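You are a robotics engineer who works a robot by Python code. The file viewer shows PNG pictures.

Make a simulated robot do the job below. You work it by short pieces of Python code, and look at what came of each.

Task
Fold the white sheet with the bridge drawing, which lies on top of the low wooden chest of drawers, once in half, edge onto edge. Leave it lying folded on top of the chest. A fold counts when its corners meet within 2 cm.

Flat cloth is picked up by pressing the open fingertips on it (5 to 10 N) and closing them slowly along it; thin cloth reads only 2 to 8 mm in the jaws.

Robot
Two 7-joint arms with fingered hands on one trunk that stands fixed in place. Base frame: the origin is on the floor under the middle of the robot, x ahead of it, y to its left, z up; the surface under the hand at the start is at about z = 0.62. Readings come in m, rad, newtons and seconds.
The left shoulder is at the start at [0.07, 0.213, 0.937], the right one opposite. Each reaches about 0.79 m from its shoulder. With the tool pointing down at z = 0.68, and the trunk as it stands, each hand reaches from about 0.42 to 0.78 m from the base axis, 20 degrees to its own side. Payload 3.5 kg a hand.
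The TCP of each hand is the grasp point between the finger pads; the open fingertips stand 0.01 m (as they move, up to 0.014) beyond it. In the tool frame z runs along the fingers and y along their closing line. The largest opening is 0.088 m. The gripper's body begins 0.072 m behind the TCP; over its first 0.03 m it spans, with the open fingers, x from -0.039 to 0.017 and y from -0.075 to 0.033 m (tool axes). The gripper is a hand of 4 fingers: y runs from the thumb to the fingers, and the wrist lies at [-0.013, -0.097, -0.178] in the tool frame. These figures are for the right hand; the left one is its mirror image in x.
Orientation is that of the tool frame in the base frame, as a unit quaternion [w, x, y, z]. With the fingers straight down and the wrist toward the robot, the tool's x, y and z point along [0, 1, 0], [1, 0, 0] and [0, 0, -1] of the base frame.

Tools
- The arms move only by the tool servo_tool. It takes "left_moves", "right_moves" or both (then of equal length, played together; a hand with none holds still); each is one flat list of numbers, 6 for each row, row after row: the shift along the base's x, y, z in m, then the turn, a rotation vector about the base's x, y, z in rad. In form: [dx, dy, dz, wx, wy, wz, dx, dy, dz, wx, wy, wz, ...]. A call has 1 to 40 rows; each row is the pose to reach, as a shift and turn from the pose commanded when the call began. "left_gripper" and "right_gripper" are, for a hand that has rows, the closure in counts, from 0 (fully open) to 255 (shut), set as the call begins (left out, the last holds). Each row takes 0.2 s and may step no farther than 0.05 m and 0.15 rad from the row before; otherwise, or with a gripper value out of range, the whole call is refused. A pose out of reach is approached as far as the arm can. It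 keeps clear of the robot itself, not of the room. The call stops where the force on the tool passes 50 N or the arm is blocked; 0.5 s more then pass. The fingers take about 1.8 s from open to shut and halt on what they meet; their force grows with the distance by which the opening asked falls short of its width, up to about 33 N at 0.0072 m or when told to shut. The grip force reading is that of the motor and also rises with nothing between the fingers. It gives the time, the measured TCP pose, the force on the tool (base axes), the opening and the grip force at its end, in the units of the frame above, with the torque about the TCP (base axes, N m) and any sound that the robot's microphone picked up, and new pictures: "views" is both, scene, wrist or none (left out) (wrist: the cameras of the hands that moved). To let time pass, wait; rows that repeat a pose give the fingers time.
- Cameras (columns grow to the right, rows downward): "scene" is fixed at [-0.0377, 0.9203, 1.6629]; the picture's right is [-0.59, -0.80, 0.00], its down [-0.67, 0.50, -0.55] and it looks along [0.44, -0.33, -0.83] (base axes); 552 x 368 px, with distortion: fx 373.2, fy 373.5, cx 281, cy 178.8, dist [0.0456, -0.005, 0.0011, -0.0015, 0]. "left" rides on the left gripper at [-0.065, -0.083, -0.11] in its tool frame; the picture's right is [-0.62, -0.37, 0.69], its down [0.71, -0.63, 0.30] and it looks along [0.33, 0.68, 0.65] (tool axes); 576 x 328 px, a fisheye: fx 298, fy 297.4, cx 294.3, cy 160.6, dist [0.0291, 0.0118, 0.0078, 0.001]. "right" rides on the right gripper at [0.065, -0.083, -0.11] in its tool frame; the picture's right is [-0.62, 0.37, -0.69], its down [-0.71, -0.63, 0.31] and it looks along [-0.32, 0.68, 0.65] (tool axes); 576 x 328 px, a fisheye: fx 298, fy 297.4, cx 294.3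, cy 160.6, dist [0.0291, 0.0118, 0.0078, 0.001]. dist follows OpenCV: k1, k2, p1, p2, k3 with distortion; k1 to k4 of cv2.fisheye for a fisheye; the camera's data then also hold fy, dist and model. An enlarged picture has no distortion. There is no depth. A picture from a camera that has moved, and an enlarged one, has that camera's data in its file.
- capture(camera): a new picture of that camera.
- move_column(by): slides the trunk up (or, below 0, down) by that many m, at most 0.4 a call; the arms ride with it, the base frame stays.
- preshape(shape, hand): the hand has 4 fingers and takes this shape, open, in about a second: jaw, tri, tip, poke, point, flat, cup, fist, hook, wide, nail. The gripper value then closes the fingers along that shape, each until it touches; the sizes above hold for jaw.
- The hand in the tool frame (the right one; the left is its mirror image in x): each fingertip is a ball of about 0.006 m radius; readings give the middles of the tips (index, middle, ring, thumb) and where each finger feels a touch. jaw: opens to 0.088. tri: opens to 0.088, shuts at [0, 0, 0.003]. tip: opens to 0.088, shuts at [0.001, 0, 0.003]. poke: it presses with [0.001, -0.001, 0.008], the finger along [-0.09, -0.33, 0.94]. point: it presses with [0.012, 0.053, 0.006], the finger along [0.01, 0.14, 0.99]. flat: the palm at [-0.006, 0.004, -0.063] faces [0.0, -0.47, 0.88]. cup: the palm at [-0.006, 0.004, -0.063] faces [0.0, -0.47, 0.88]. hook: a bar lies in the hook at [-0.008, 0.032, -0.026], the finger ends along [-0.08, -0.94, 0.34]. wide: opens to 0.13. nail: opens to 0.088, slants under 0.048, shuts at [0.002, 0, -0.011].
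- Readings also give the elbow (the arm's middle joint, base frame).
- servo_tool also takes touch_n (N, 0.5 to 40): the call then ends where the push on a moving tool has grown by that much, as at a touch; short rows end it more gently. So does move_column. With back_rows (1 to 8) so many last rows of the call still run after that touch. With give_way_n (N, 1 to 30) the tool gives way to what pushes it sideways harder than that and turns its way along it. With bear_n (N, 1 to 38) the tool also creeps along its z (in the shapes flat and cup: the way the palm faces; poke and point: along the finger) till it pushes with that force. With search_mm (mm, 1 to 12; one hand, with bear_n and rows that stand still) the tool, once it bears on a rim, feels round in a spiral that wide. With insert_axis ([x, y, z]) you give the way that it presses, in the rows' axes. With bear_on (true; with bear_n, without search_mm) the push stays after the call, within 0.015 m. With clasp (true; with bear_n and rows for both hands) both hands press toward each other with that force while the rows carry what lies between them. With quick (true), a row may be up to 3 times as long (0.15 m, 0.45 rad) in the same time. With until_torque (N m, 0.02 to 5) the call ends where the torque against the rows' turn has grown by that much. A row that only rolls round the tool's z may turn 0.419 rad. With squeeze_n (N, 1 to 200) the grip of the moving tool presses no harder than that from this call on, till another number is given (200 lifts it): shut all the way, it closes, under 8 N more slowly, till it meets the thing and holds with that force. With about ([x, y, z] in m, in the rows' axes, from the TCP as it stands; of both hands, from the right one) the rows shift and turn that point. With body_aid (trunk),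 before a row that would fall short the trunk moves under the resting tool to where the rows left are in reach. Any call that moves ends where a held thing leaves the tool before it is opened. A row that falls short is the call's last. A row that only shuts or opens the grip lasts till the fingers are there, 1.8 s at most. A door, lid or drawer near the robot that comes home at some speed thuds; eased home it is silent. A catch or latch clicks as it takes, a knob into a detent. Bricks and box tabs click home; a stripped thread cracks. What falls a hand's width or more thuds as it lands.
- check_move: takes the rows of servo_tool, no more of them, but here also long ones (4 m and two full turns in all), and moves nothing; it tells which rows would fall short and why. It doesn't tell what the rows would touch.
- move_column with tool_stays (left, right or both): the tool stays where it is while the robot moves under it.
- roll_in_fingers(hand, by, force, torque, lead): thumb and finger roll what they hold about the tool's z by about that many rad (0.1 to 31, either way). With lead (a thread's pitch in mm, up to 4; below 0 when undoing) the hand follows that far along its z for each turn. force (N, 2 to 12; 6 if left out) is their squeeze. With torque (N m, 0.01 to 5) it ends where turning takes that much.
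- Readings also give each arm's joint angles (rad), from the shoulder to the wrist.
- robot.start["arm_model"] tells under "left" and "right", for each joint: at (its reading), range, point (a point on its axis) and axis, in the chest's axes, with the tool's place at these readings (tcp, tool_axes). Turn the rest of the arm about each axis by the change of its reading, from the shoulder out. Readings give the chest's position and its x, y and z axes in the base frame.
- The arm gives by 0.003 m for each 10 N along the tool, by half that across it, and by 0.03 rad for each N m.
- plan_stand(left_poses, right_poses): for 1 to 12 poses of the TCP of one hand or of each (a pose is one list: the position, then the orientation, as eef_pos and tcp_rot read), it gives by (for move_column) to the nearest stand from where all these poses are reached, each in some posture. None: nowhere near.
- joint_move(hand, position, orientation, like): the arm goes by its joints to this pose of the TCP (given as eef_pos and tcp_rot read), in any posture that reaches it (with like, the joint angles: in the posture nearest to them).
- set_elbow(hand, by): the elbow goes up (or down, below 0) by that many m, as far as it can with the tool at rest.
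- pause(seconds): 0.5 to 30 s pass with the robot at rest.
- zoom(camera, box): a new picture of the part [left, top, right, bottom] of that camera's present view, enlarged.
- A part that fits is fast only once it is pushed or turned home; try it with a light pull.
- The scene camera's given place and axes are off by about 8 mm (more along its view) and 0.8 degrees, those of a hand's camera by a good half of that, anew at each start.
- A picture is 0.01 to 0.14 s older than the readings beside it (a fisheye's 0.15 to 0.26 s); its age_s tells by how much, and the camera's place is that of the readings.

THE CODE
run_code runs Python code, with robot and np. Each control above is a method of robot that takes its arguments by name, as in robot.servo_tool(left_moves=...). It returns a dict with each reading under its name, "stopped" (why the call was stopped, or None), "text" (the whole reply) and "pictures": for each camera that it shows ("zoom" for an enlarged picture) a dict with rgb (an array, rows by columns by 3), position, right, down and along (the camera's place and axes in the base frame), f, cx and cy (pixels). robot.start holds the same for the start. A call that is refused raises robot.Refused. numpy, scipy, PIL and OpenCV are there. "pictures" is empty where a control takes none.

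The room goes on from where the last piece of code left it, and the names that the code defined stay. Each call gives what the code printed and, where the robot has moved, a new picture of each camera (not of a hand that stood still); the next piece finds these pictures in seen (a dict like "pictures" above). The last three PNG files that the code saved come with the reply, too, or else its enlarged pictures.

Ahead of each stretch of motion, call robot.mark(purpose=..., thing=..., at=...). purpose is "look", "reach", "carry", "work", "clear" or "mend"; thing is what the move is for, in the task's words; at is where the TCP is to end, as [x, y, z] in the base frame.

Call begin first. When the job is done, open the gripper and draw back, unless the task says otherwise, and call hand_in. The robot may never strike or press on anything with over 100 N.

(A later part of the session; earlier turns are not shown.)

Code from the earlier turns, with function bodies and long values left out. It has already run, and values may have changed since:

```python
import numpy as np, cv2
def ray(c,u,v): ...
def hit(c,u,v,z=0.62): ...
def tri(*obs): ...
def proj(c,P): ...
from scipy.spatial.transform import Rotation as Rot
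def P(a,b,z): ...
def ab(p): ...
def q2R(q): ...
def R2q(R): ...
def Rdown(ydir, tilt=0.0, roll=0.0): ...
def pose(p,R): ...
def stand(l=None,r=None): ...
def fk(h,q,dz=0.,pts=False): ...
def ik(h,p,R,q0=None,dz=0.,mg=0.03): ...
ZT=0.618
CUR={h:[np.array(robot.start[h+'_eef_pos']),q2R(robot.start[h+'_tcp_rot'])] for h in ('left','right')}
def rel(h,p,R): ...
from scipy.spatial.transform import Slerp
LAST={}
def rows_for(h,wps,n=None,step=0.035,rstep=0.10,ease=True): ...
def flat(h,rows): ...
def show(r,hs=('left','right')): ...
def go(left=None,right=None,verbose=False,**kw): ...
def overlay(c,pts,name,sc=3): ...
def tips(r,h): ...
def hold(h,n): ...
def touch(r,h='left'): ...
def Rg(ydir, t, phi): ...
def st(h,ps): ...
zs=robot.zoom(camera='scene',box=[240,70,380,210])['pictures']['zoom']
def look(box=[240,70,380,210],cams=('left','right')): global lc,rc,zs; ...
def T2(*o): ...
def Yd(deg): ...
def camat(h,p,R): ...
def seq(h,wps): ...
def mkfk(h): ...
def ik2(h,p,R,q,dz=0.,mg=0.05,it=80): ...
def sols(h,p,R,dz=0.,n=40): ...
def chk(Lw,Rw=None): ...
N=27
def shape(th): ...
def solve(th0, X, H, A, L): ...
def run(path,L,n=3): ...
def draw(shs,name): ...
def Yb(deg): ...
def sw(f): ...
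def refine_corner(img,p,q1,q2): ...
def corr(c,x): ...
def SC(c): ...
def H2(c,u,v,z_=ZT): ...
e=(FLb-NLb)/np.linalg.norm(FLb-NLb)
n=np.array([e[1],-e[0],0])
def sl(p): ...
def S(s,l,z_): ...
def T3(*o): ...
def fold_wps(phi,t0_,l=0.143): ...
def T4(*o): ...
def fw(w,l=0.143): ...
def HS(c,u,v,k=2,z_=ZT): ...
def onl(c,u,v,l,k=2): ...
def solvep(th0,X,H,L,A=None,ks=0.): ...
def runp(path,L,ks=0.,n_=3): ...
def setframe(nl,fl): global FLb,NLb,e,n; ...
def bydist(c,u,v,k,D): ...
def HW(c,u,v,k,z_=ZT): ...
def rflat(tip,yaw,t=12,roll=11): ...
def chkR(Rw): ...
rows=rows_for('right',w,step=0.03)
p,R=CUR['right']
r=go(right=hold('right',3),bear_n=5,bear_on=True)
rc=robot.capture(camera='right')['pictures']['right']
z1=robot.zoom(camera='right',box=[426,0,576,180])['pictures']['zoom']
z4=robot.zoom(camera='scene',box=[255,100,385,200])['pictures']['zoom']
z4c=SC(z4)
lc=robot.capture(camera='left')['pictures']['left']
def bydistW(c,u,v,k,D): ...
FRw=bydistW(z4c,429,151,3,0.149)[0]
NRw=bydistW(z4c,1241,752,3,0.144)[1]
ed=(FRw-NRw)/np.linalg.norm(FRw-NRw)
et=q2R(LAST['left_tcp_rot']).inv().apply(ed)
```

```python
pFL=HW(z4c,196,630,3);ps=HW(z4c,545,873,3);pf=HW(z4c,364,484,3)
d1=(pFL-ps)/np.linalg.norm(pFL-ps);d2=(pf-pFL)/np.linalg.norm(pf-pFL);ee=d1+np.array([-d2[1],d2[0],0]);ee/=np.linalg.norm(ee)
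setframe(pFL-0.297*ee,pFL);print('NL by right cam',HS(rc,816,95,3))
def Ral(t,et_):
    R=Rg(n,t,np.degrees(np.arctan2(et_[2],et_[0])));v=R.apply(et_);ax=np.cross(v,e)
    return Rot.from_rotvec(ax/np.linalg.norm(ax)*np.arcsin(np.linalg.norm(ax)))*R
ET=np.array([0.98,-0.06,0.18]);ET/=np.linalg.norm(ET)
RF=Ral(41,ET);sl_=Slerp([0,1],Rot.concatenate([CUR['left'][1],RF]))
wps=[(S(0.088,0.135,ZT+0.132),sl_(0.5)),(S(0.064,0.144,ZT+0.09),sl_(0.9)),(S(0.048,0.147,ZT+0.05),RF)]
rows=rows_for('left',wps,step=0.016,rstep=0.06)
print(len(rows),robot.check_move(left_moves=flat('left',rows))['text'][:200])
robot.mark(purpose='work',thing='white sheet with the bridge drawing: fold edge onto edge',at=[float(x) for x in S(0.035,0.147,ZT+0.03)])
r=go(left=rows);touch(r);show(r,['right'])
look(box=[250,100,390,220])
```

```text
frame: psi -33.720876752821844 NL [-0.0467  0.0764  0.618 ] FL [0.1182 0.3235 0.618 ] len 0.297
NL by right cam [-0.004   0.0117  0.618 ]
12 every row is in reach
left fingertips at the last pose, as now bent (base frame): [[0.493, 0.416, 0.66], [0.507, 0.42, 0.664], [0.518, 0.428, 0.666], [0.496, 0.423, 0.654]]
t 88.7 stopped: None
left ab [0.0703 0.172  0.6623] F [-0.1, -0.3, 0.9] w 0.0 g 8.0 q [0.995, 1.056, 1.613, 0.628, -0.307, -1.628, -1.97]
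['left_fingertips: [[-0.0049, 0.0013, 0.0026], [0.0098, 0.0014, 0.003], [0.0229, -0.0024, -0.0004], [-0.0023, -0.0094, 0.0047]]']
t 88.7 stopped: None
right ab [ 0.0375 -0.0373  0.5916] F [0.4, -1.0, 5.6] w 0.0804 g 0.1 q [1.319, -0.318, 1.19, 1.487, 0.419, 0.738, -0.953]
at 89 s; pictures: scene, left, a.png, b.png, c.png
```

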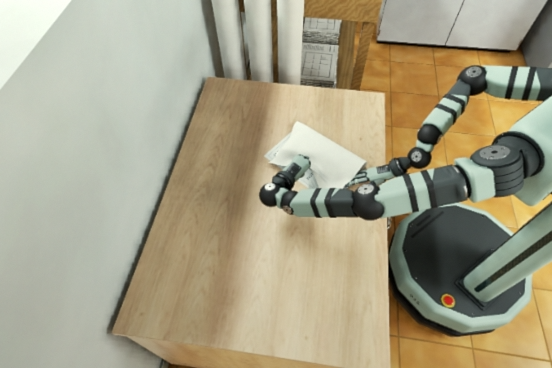

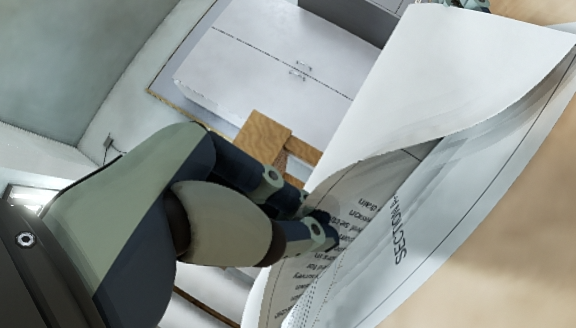

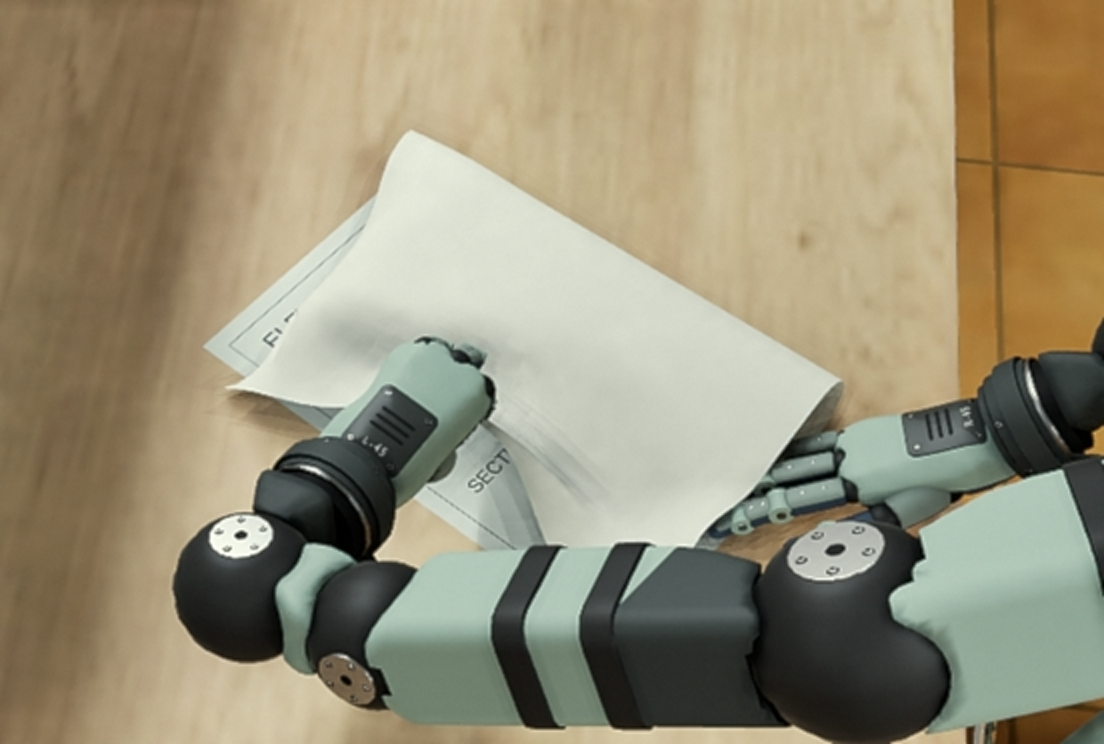

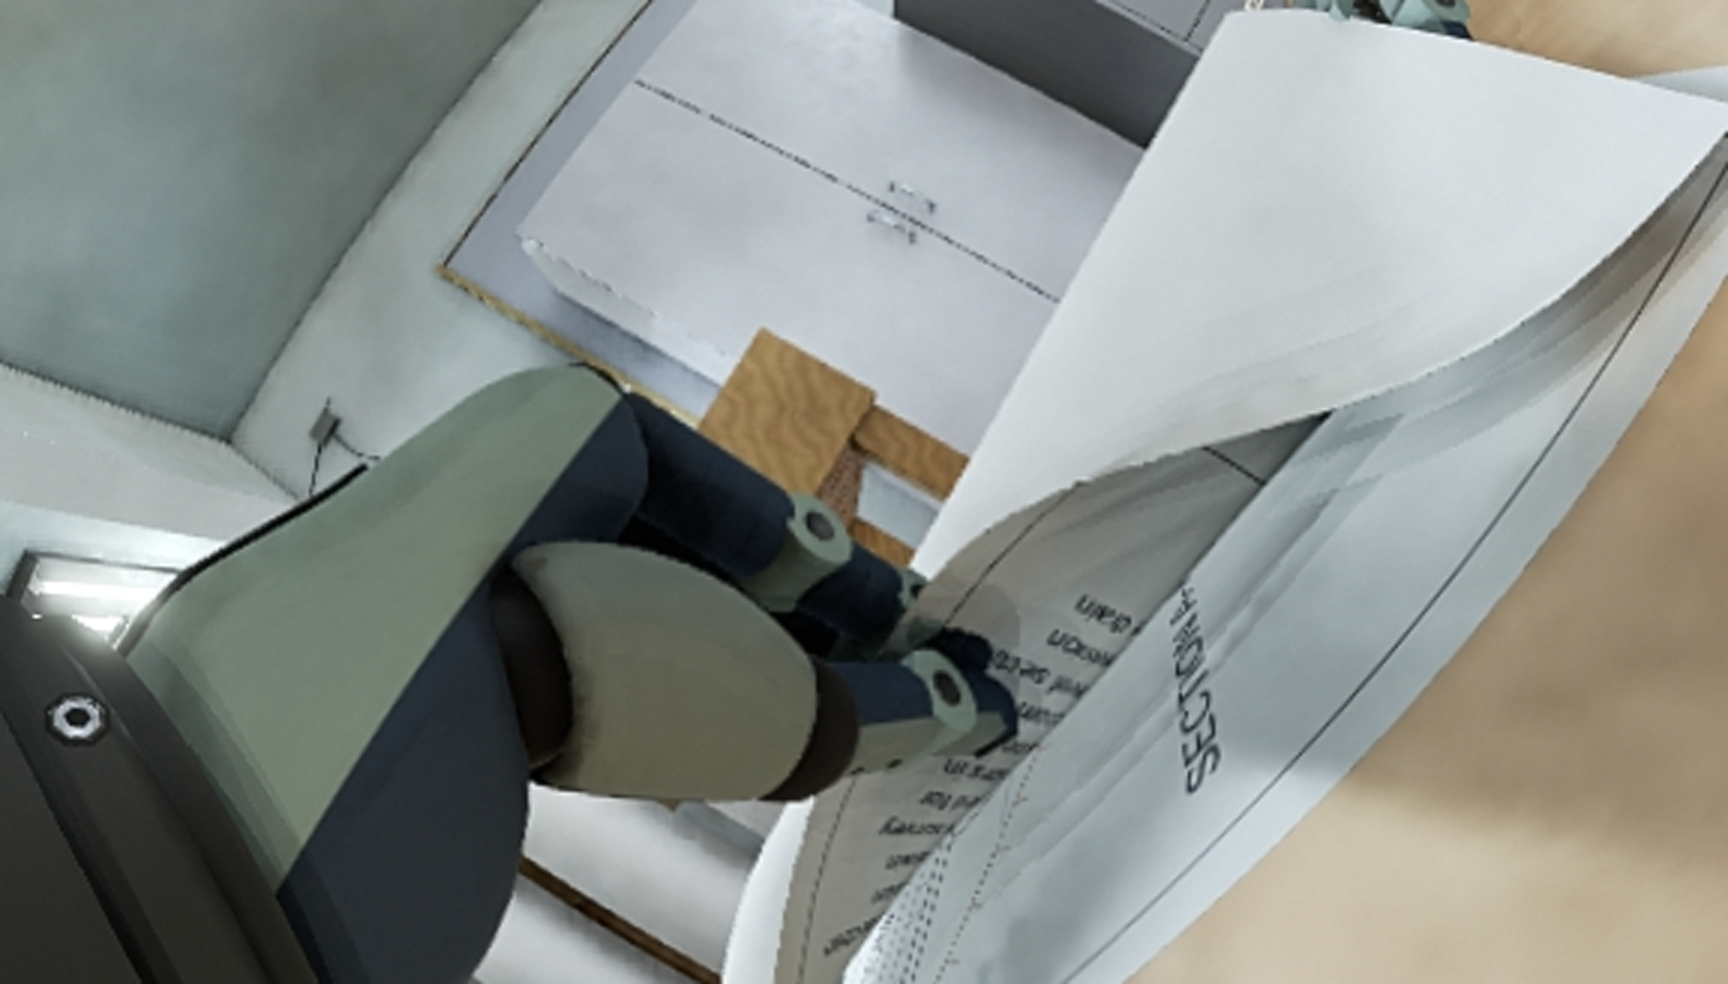

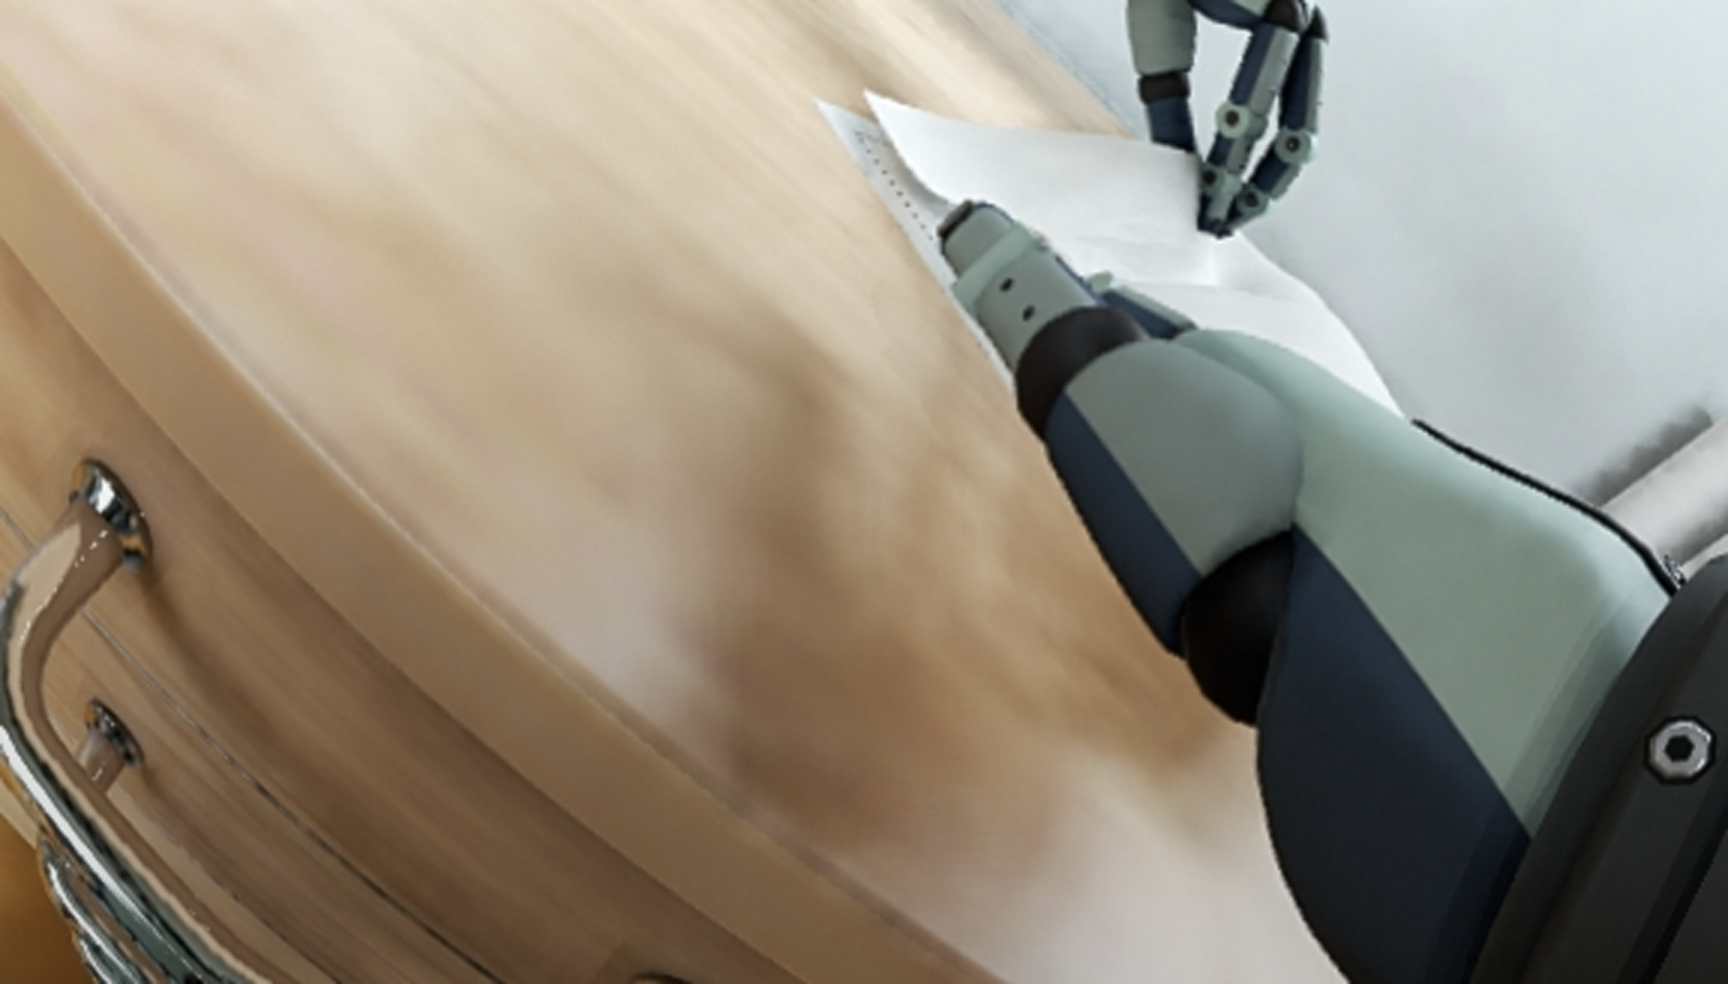

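```python
zsc=SC(zs)
print('TCP',sl(LAST['left_eef_pos']),'elbow',ab(LAST['left_elbow']))
print('FL',HS(zsc,204,347),'NL',HS(rc,817,99,3))
print('FR by dist',[sl(p) for p in bydistW(zsc,226,387,2,0.149)],[HS(zsc,226,387,2,z_) for z_ in (0.62,0.635,0.65)])
z1=robot.zoom(camera='right',box=[250,0,370,90])['pictures']['zoom'];overlay(z1,[],'c.png',2)
z2=robot.zoom(camera='left',box=[476,0,576,100])['pictures']['zoom'];overlay(z2,[],'b.png',2)
z3=robot.zoom(camera='left',box=[220,240,320,328])['pictures']['zoom'];overlay(z3,[],'a.png',2)
```

```text
TCP [0.0443 0.1444 0.6623] elbow [-0.1554  0.0006  0.8471]
FL [0.0027 0.297  0.618 ] NL [-0.0017  0.0088  0.618 ]
FR by dist [array([-0.0045,  0.2742,  0.6077]), array([-0.0698,  0.2092,  0.733 ])] [array([-0.0109,  0.2678,  0.62  ]), array([-0.0187,  0.26  ,  0.635 ]), array([-0.0265,  0.2523,  0.65  ])]
at 89 s; pictures: c.png, b.png, a.png
```

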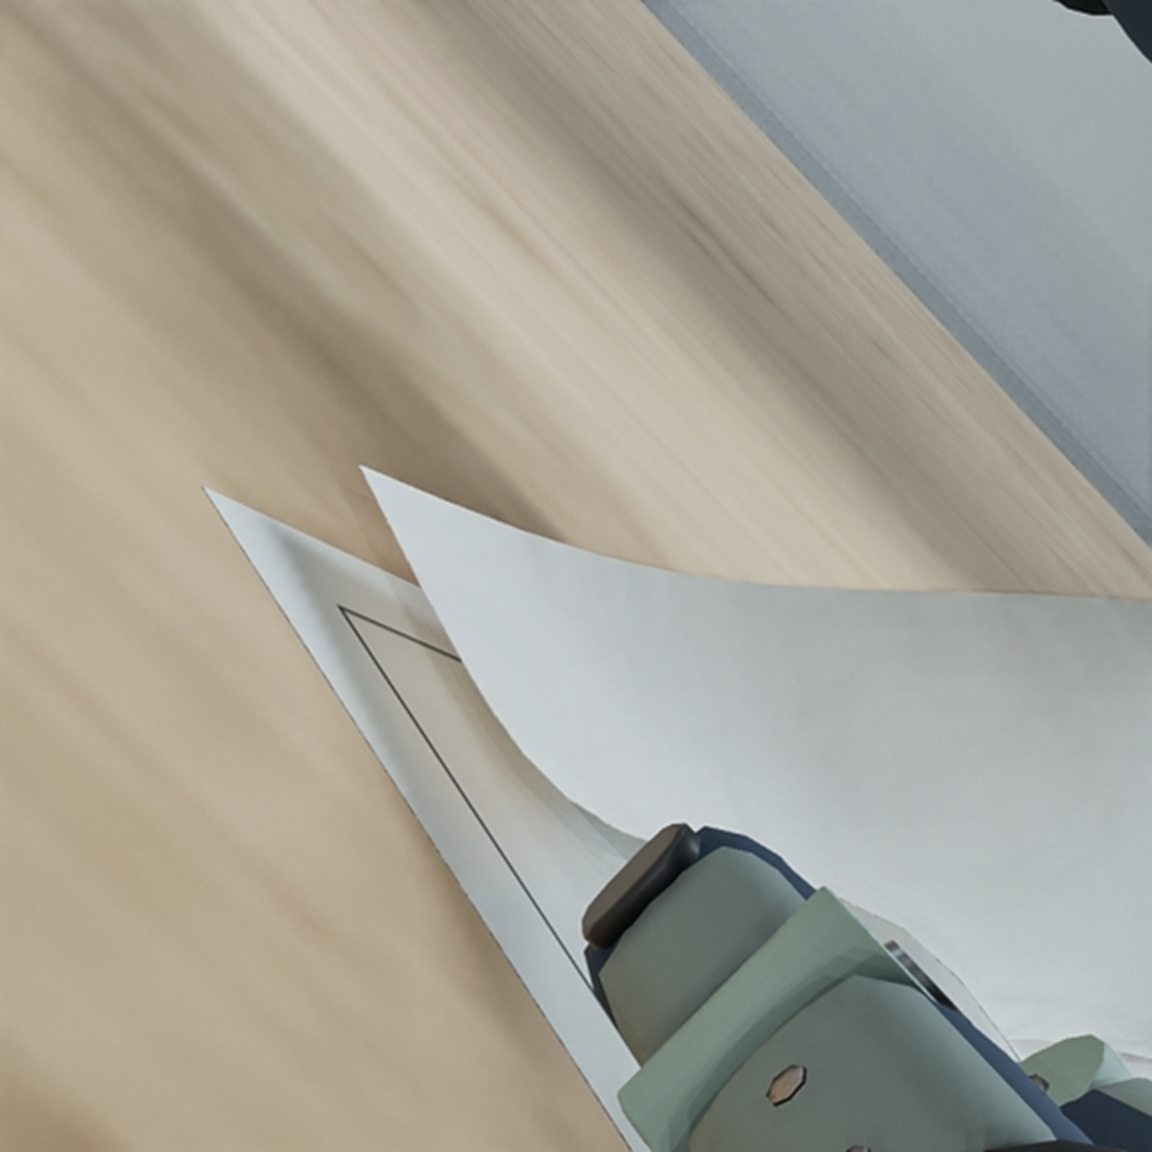

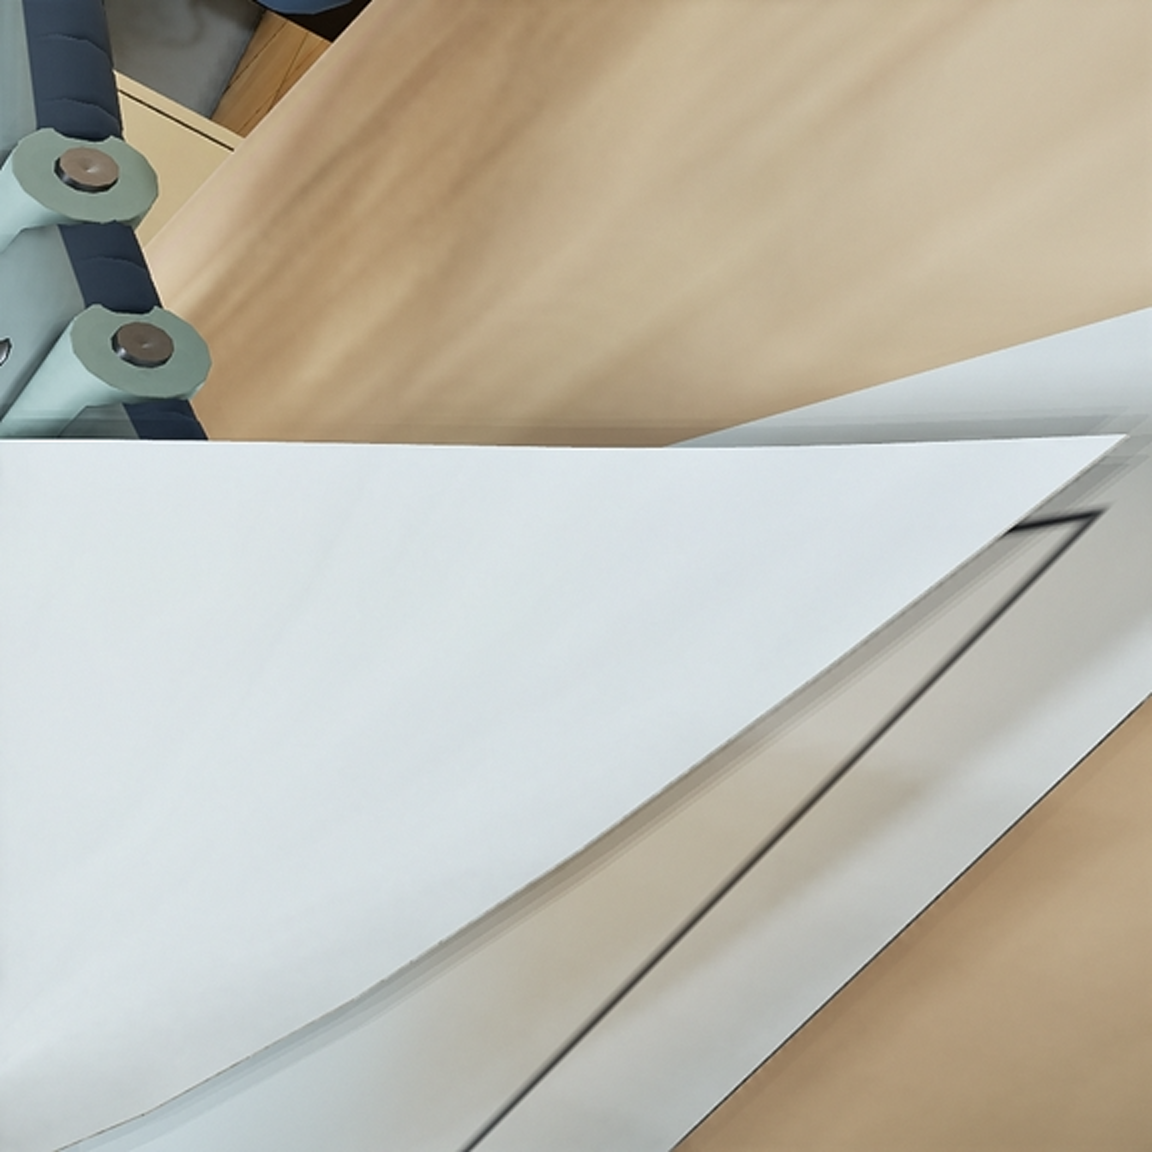

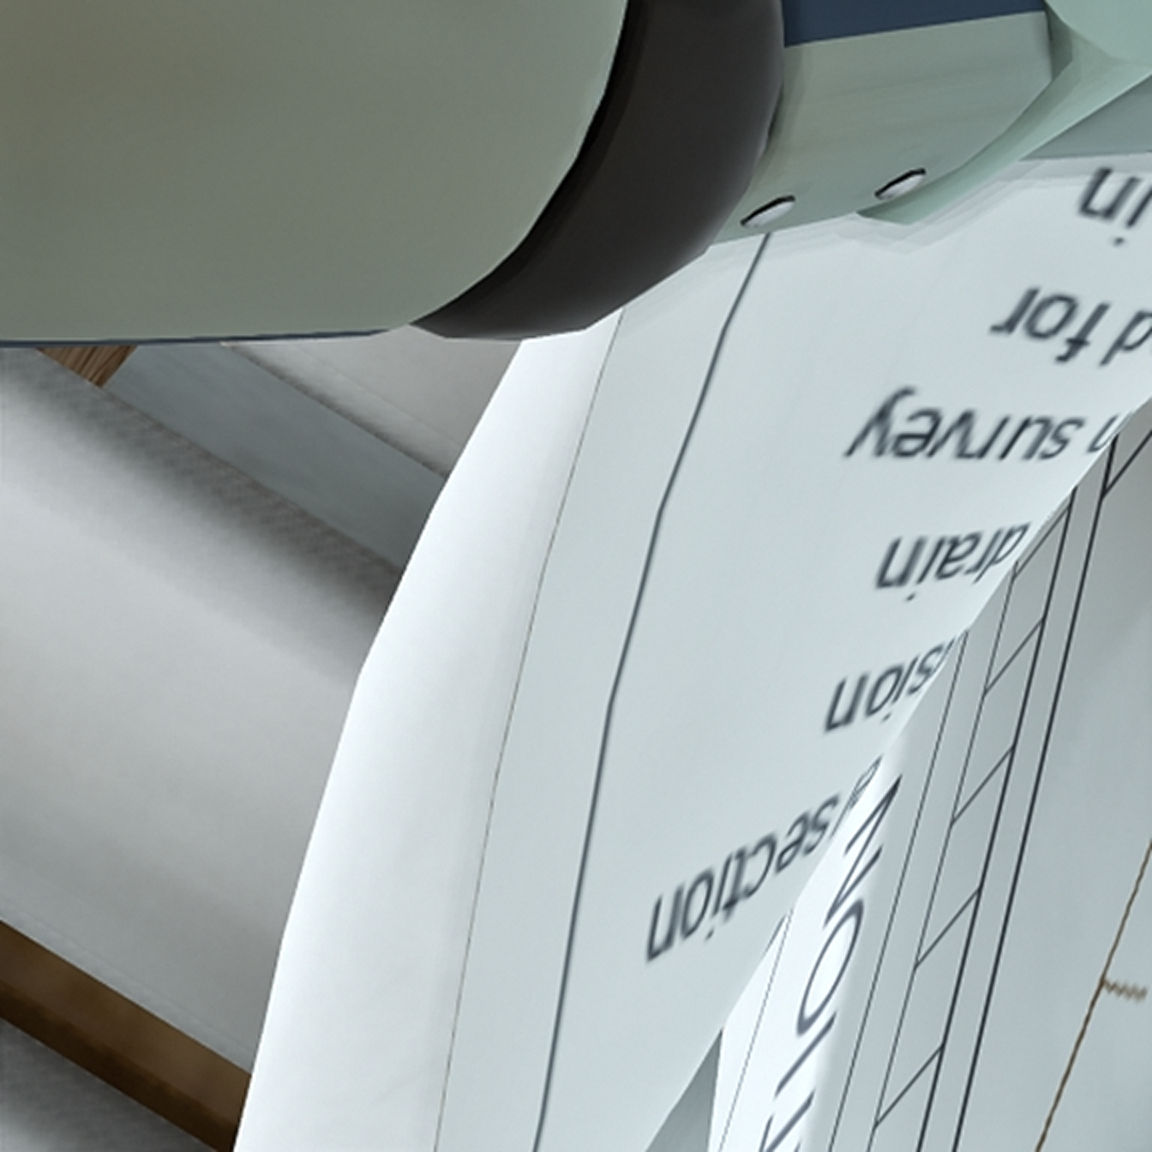

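```python
print('frame corner',T4((z1,339,606,2),(z2,1105,510,2)),HS(z1,339,606),HS(z2,1105,510))
print('flap near corner',T4((z1,359,464,2),(z2,1128,435,2)))
print('bottom edges by left cam',HS(z2,1150,307),HS(z2,680,443),HS(z2,1150,695),HS(z2,670,1150),HS(lc,1135,983,3))
# silhouettes of the loop
for p in [(412,130),(600,236),(843,383)]:
    print(p,[HS(zsc,*p,2,z_).round(3) for z_ in (0.64,0.66,0.68)])
o=lc['position'];print('left cam',sl(o))
for p in [(1228,13),(1100,235),(915,560),(760,850)]:
    o,d=ray(lc,p[0]/3,p[1]/3);print(p,[sl(o+d*((s_-sl(o)[0])/(d@n))).round(3) for s_ in (0.14,0.17)])
LS=0.399;hs=LS/N
shs=[]
for L in (0.04,0.05,0.06,0.07):
    o_,sh=runp([(0.33,0.13,80),(0.24,0.2,122),(0.15,0.19,132),(0.075,0.12,130),(0.044,0.044,131)],L,ks=1.);x,z_=sh[-1];print(L,'nose',x.max().round(3),'top',z_[x>0.1].max().round(3))
```

```text
frame corner (array([0.0103, 0.0165, 0.6184]), [0.0002, 0.0002]) [0.0094 0.0172 0.618 ] [0.0112 0.0162 0.618 ]
flap near corner (array([-0.    ,  0.0193,  0.6262]), [0.0003, 0.0003])
bottom edges by left cam [0.0195 0.0053 0.618 ] [0.0464 0.005  0.618 ] [0.0007 0.0256 0.618 ] [0.0007 0.0471 0.618 ] [-0.0008  0.1459  0.618 ]
(412, 130) [array([0.19 , 0.301, 0.64 ]), array([0.175, 0.29 , 0.66 ]), array([0.161, 0.279, 0.68 ])]
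(600, 236) [array([0.198, 0.168, 0.64 ]), array([0.183, 0.16 , 0.66 ]), array([0.168, 0.151, 0.68 ])]
(843, 383) [array([0.202, 0.005, 0.64 ]), array([ 0.187, -0.   ,  0.66 ]), array([ 0.172, -0.006,  0.68 ])]
left cam [-0.0854  0.0646  0.6787]
(1228, 13) [array([0.14 , 0.011, 0.671]), array([0.17 , 0.003, 0.67 ])]
(1100, 235) [array([0.14 , 0.074, 0.671]), array([0.17 , 0.076, 0.67 ])]
(915, 560) [array([0.14 , 0.177, 0.668]), array([0.17 , 0.191, 0.667])]
(760, 850) [array([0.14 , 0.309, 0.66 ]), array([0.17 , 0.342, 0.657])]
0.04 nose 0.2 top 0.034
0.05 nose 0.204 top 0.045
0.06 nose 0.204 top 0.052
0.07 nose 0.203 top 0.058
at 89 s; pictures: none, as the robot has not moved
```

```python
for p in [(1330,410),(1190,583),(1030,750),(940,850)]:
    o,d=ray(lc,p[0]/3,p[1]/3);print(p,[sl(o+d*((s_-sl(o)[0])/(d@n))).round(3) for s_ in (0.05,0.07)])
print('cmd',sl(CUR['left'][0]))
RF2=Ral(41,ET)
rows=rows_for('left',[(S(0.040,0.153,ZT+0.041),RF2),(S(0.033,0.155,ZT+0.03),RF2)],n=5)
c=robot.check_move(left_moves=flat('left',rows))['text'];print(c[:300])
if c.startswith('every'):
    r=go(left=rows,touch_n=2);touch(r);print(sl(r['left_eef_pos']))
    look(box=[250,100,390,220])
```

```text
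(1330, 410) [array([0.05 , 0.074, 0.63 ]), array([0.07 , 0.076, 0.622])]
(1190, 583) [array([0.05 , 0.11 , 0.632]), array([0.07 , 0.117, 0.625])]
(1030, 750) [array([0.05 , 0.154, 0.636]), array([0.07 , 0.167, 0.63 ])]
(940, 850) [array([0.05 , 0.186, 0.637]), array([0.07 , 0.204, 0.631])]
cmd [0.0443 0.1444 0.6623]
left hand would fall short: row 5 (row 5: the arm is stretched; short by 0.005 m and 0.0 rad; the last pose is in reach with the trunk moved by -0.05 m; with body_aid the robot looks for a place from which the rows are in reach)
left fingertips at the last pose, as now bent (base frame): [[0.501, 0.
at 89 s; pictures: scene
```

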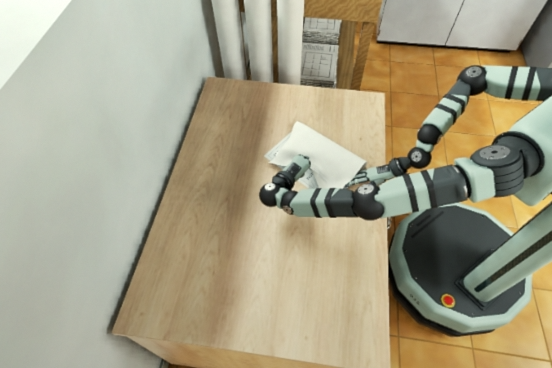

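```python
for t in (38,36,34,32):
    RF2=Ral(t,ET)
    rows=rows_for('left',[(S(0.039,0.153,ZT+0.04),Ral((41+t)/2,ET)),(S(0.032,0.155,ZT+0.028),RF2)],n=5)
    c=robot.check_move(left_moves=flat('left',rows))['text'];print(t,c[:120])
    if c.startswith('every'): break
RF2=Ral(t-1.5,ET)
rows=rows_for('left',[(S(0.039,0.153,ZT+0.04),Ral((41+t)/2,ET)),(S(0.032,0.155,ZT+0.028),RF2)],n=5)
r=go(left=rows);touch(r);print(sl(r['left_eef_pos']))
look(box=[250,100,390,220])
```

```text
38 every row is in reach
left fingertips at the last pose, as now bent (base frame): [[0.501, 0.43, 0.645], [0.515, 0.434, 
t 90.8 stopped: None
left ab [0.0681 0.1877 0.649 ] F [0.0, 0.4, 1.1] w 0.0 g 8.0 q [1.04, 0.932, 1.532, 0.377, -0.264, -1.721, -2.021]
['left_fingertips: [[-0.0049, 0.0013, 0.0026], [0.0103, 0.0, 0.0041], [0.0229, -0.0024, -0.0004], [-0.0023, -0.0094, 0.0047]]']
[0.0337 0.1562 0.649 ]
at 91 s; pictures: scene, left, a.png, b.png, c.png
```

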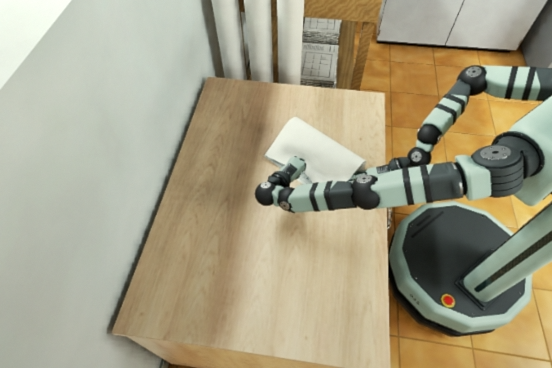

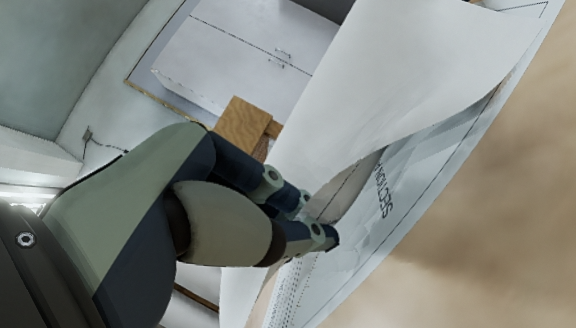

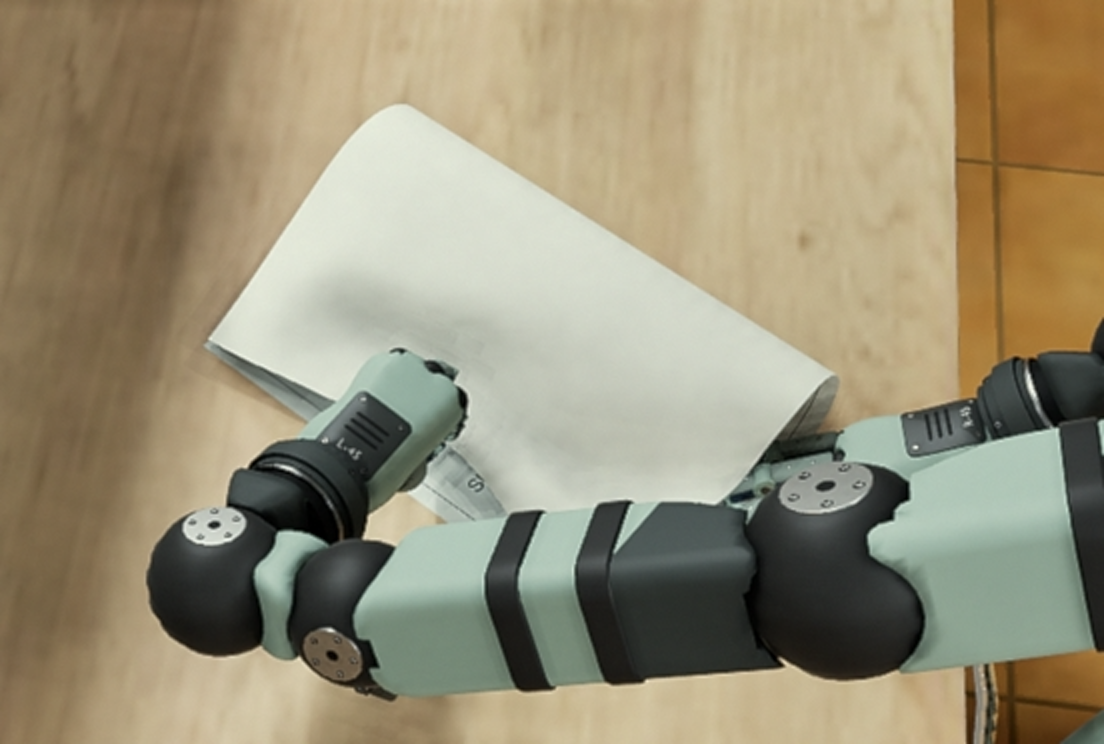

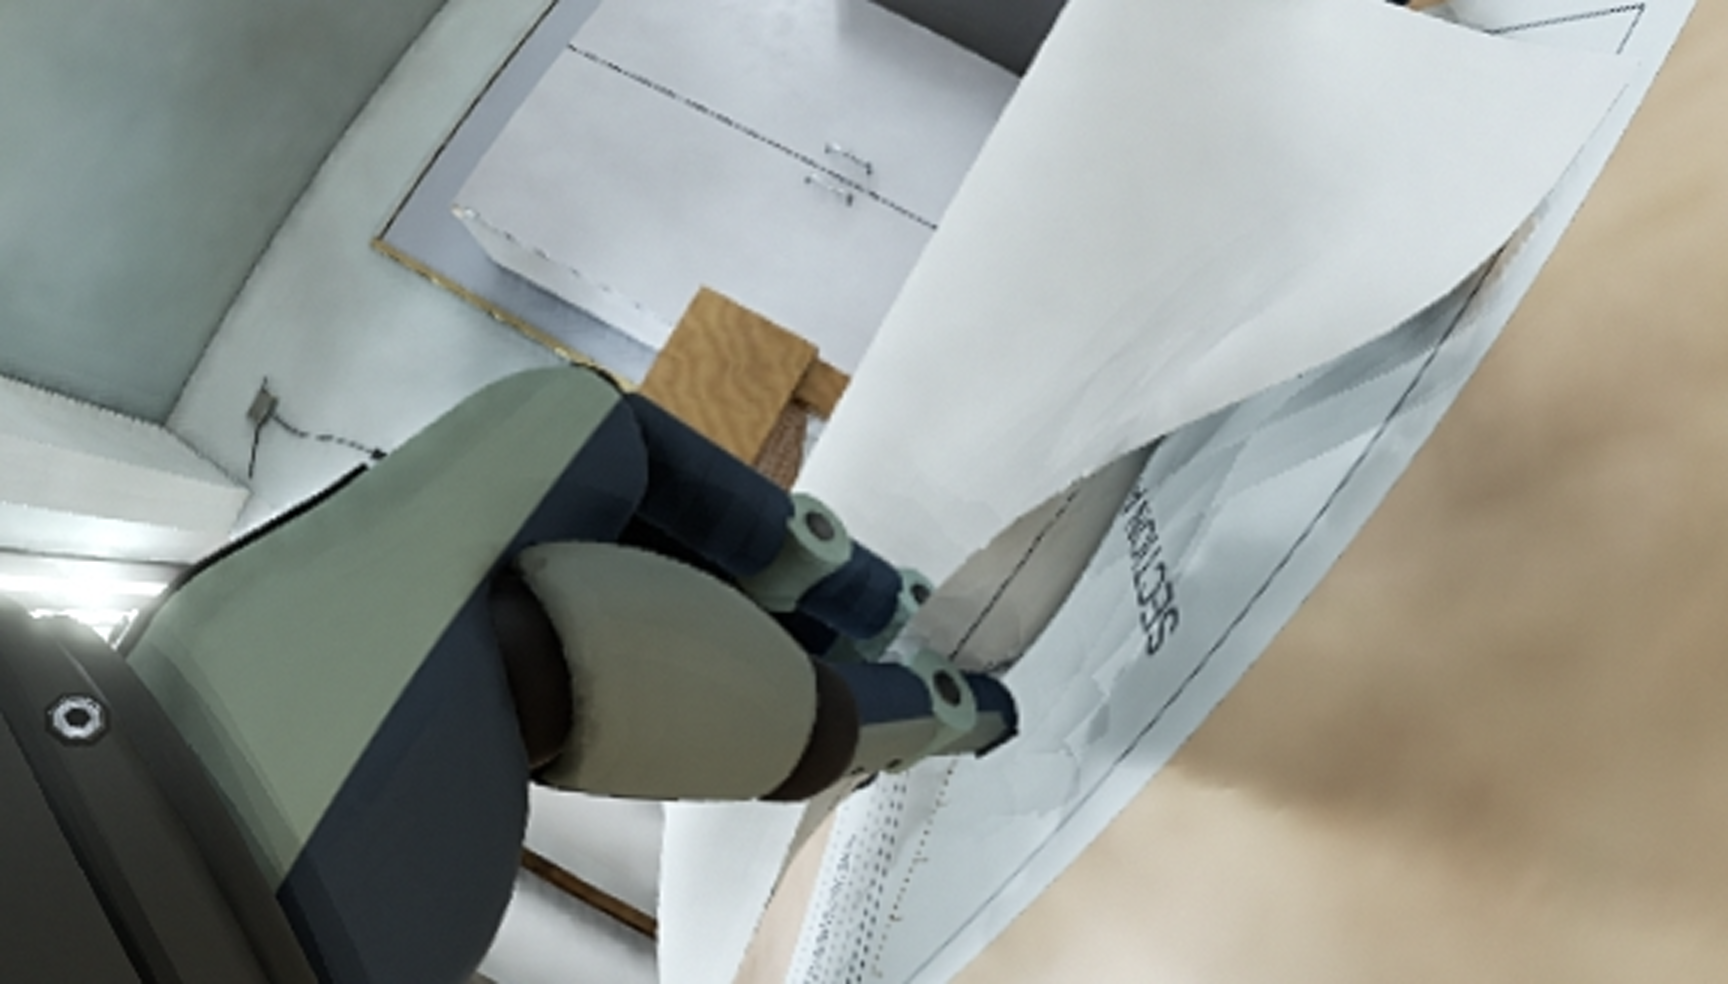

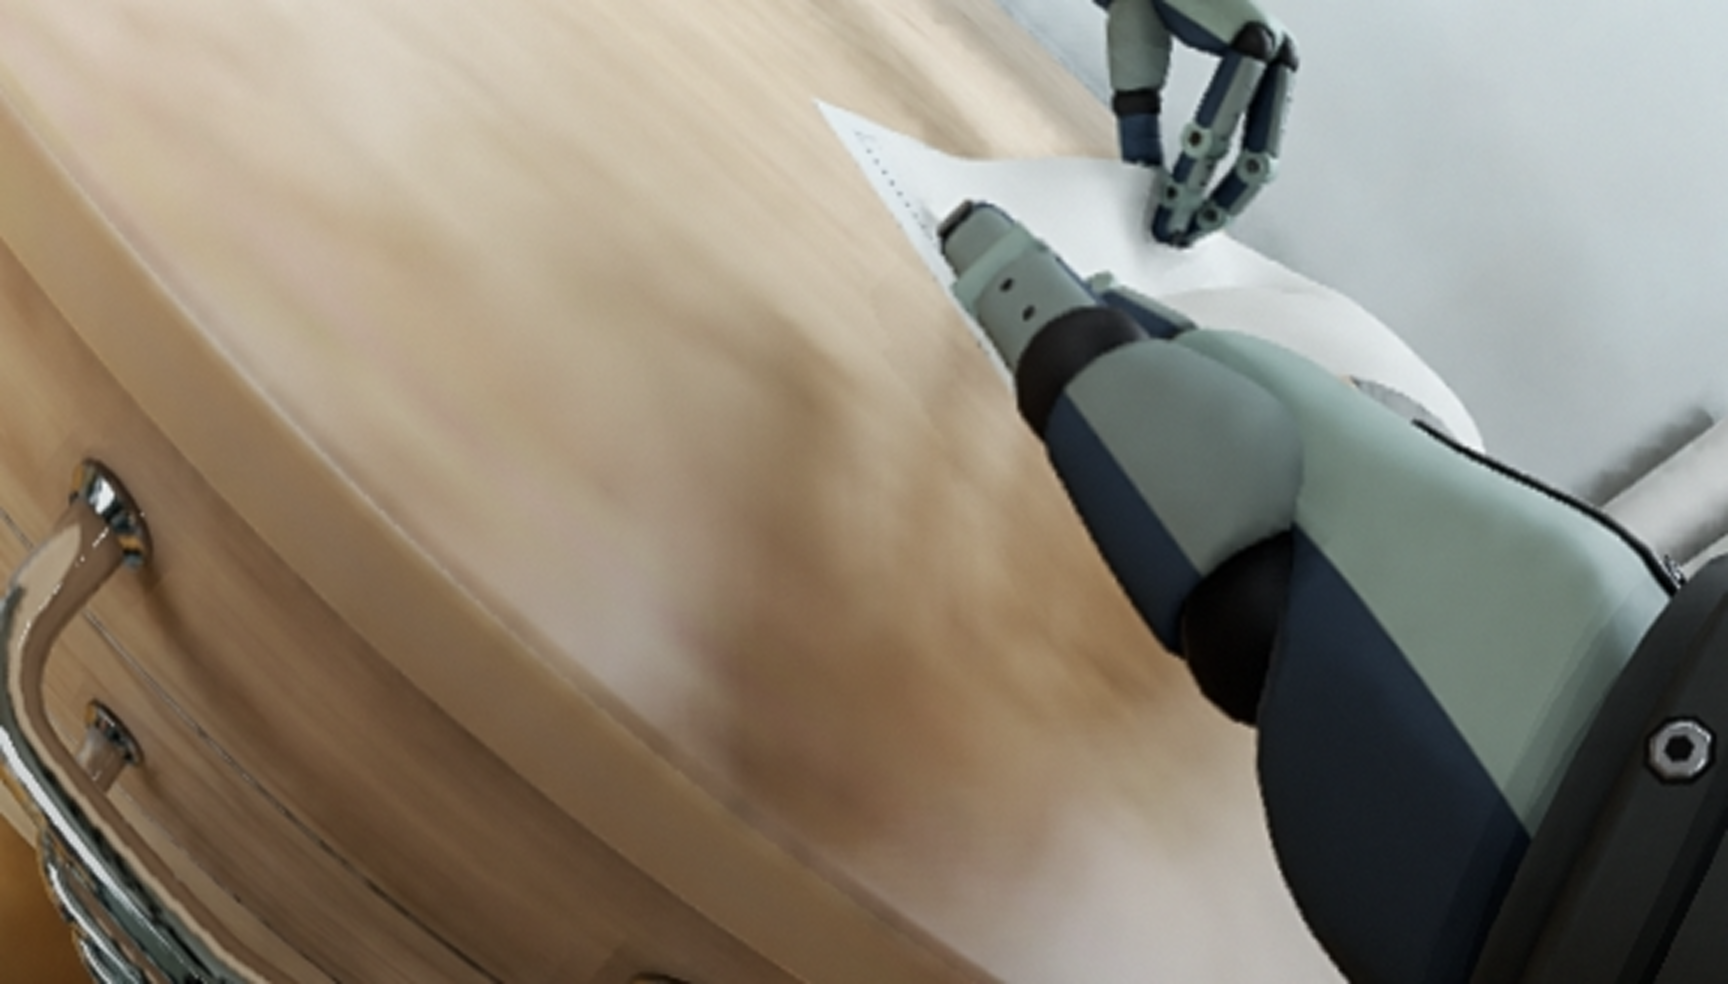

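```python
zsc=SC(zs)
z2=robot.zoom(camera='left',box=[476,0,576,100])['pictures']['zoom'];overlay(z2,[],'b.png',2)
z3=robot.zoom(camera='left',box=[240,140,400,300])['pictures']['zoom'];overlay(z3,[],'a.png',2)
z1=robot.zoom(camera='right',box=[265,10,505,170])['pictures']['zoom'];overlay(z1,[],'c.png',3)
print('far corner',[HS(zsc,208,341,2,z_).round(3) for z_ in (0.62,0.63,0.64)])
print('near corner',[HS(lc,1632,57,3,z_).round(3) for z_ in (0.619,0.622,0.626)],'frame corner',HS(lc,1643,6,3))
print('left cam',sl(lc['position']))
for p in [(1072,0),(940,225),(800,485),(662,900)]:
    o,d=ray(lc,p[0]/3,p[1]/3);print(p,[sl(o+d*((s_-sl(o)[0])/(d@n))).round(3) for s_ in (0.13,0.16)])
for p in [(403,103),(600,222),(838,378)]:
    print(p,[HS(zsc,*p,2,z_).round(3) for z_ in (0.66,0.68)])
```

```text
far corner [array([0.006, 0.297, 0.62 ]), array([0.001, 0.292, 0.63 ]), array([-0.005,  0.286,  0.64 ])]
near corner [array([0.006, 0.027, 0.619]), array([0.   , 0.03 , 0.622]), array([-0.007,  0.033,  0.626])] frame corner [0.0113 0.0179 0.618 ]
left cam [-0.0944  0.077   0.6737]
(1072, 0) [array([0.13 , 0.04 , 0.682]), array([0.16 , 0.034, 0.683])]
(940, 225) [array([0.13 , 0.104, 0.683]), array([0.16 , 0.108, 0.684])]
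(800, 485) [array([0.13 , 0.186, 0.683]), array([0.16 , 0.2  , 0.684])]
(662, 900) [array([0.13 , 0.377, 0.656]), array([0.16 , 0.417, 0.653])]
(403, 103) [array([0.188, 0.307, 0.66 ]), array([0.173, 0.296, 0.68 ])]
(600, 222) [array([0.191, 0.166, 0.66 ]), array([0.176, 0.157, 0.68 ])]
(838, 378) [array([0.188, 0.004, 0.66 ]), array([ 0.173, -0.002,  0.68 ])]
at 91 s; pictures: b.png, a.png, c.png
```

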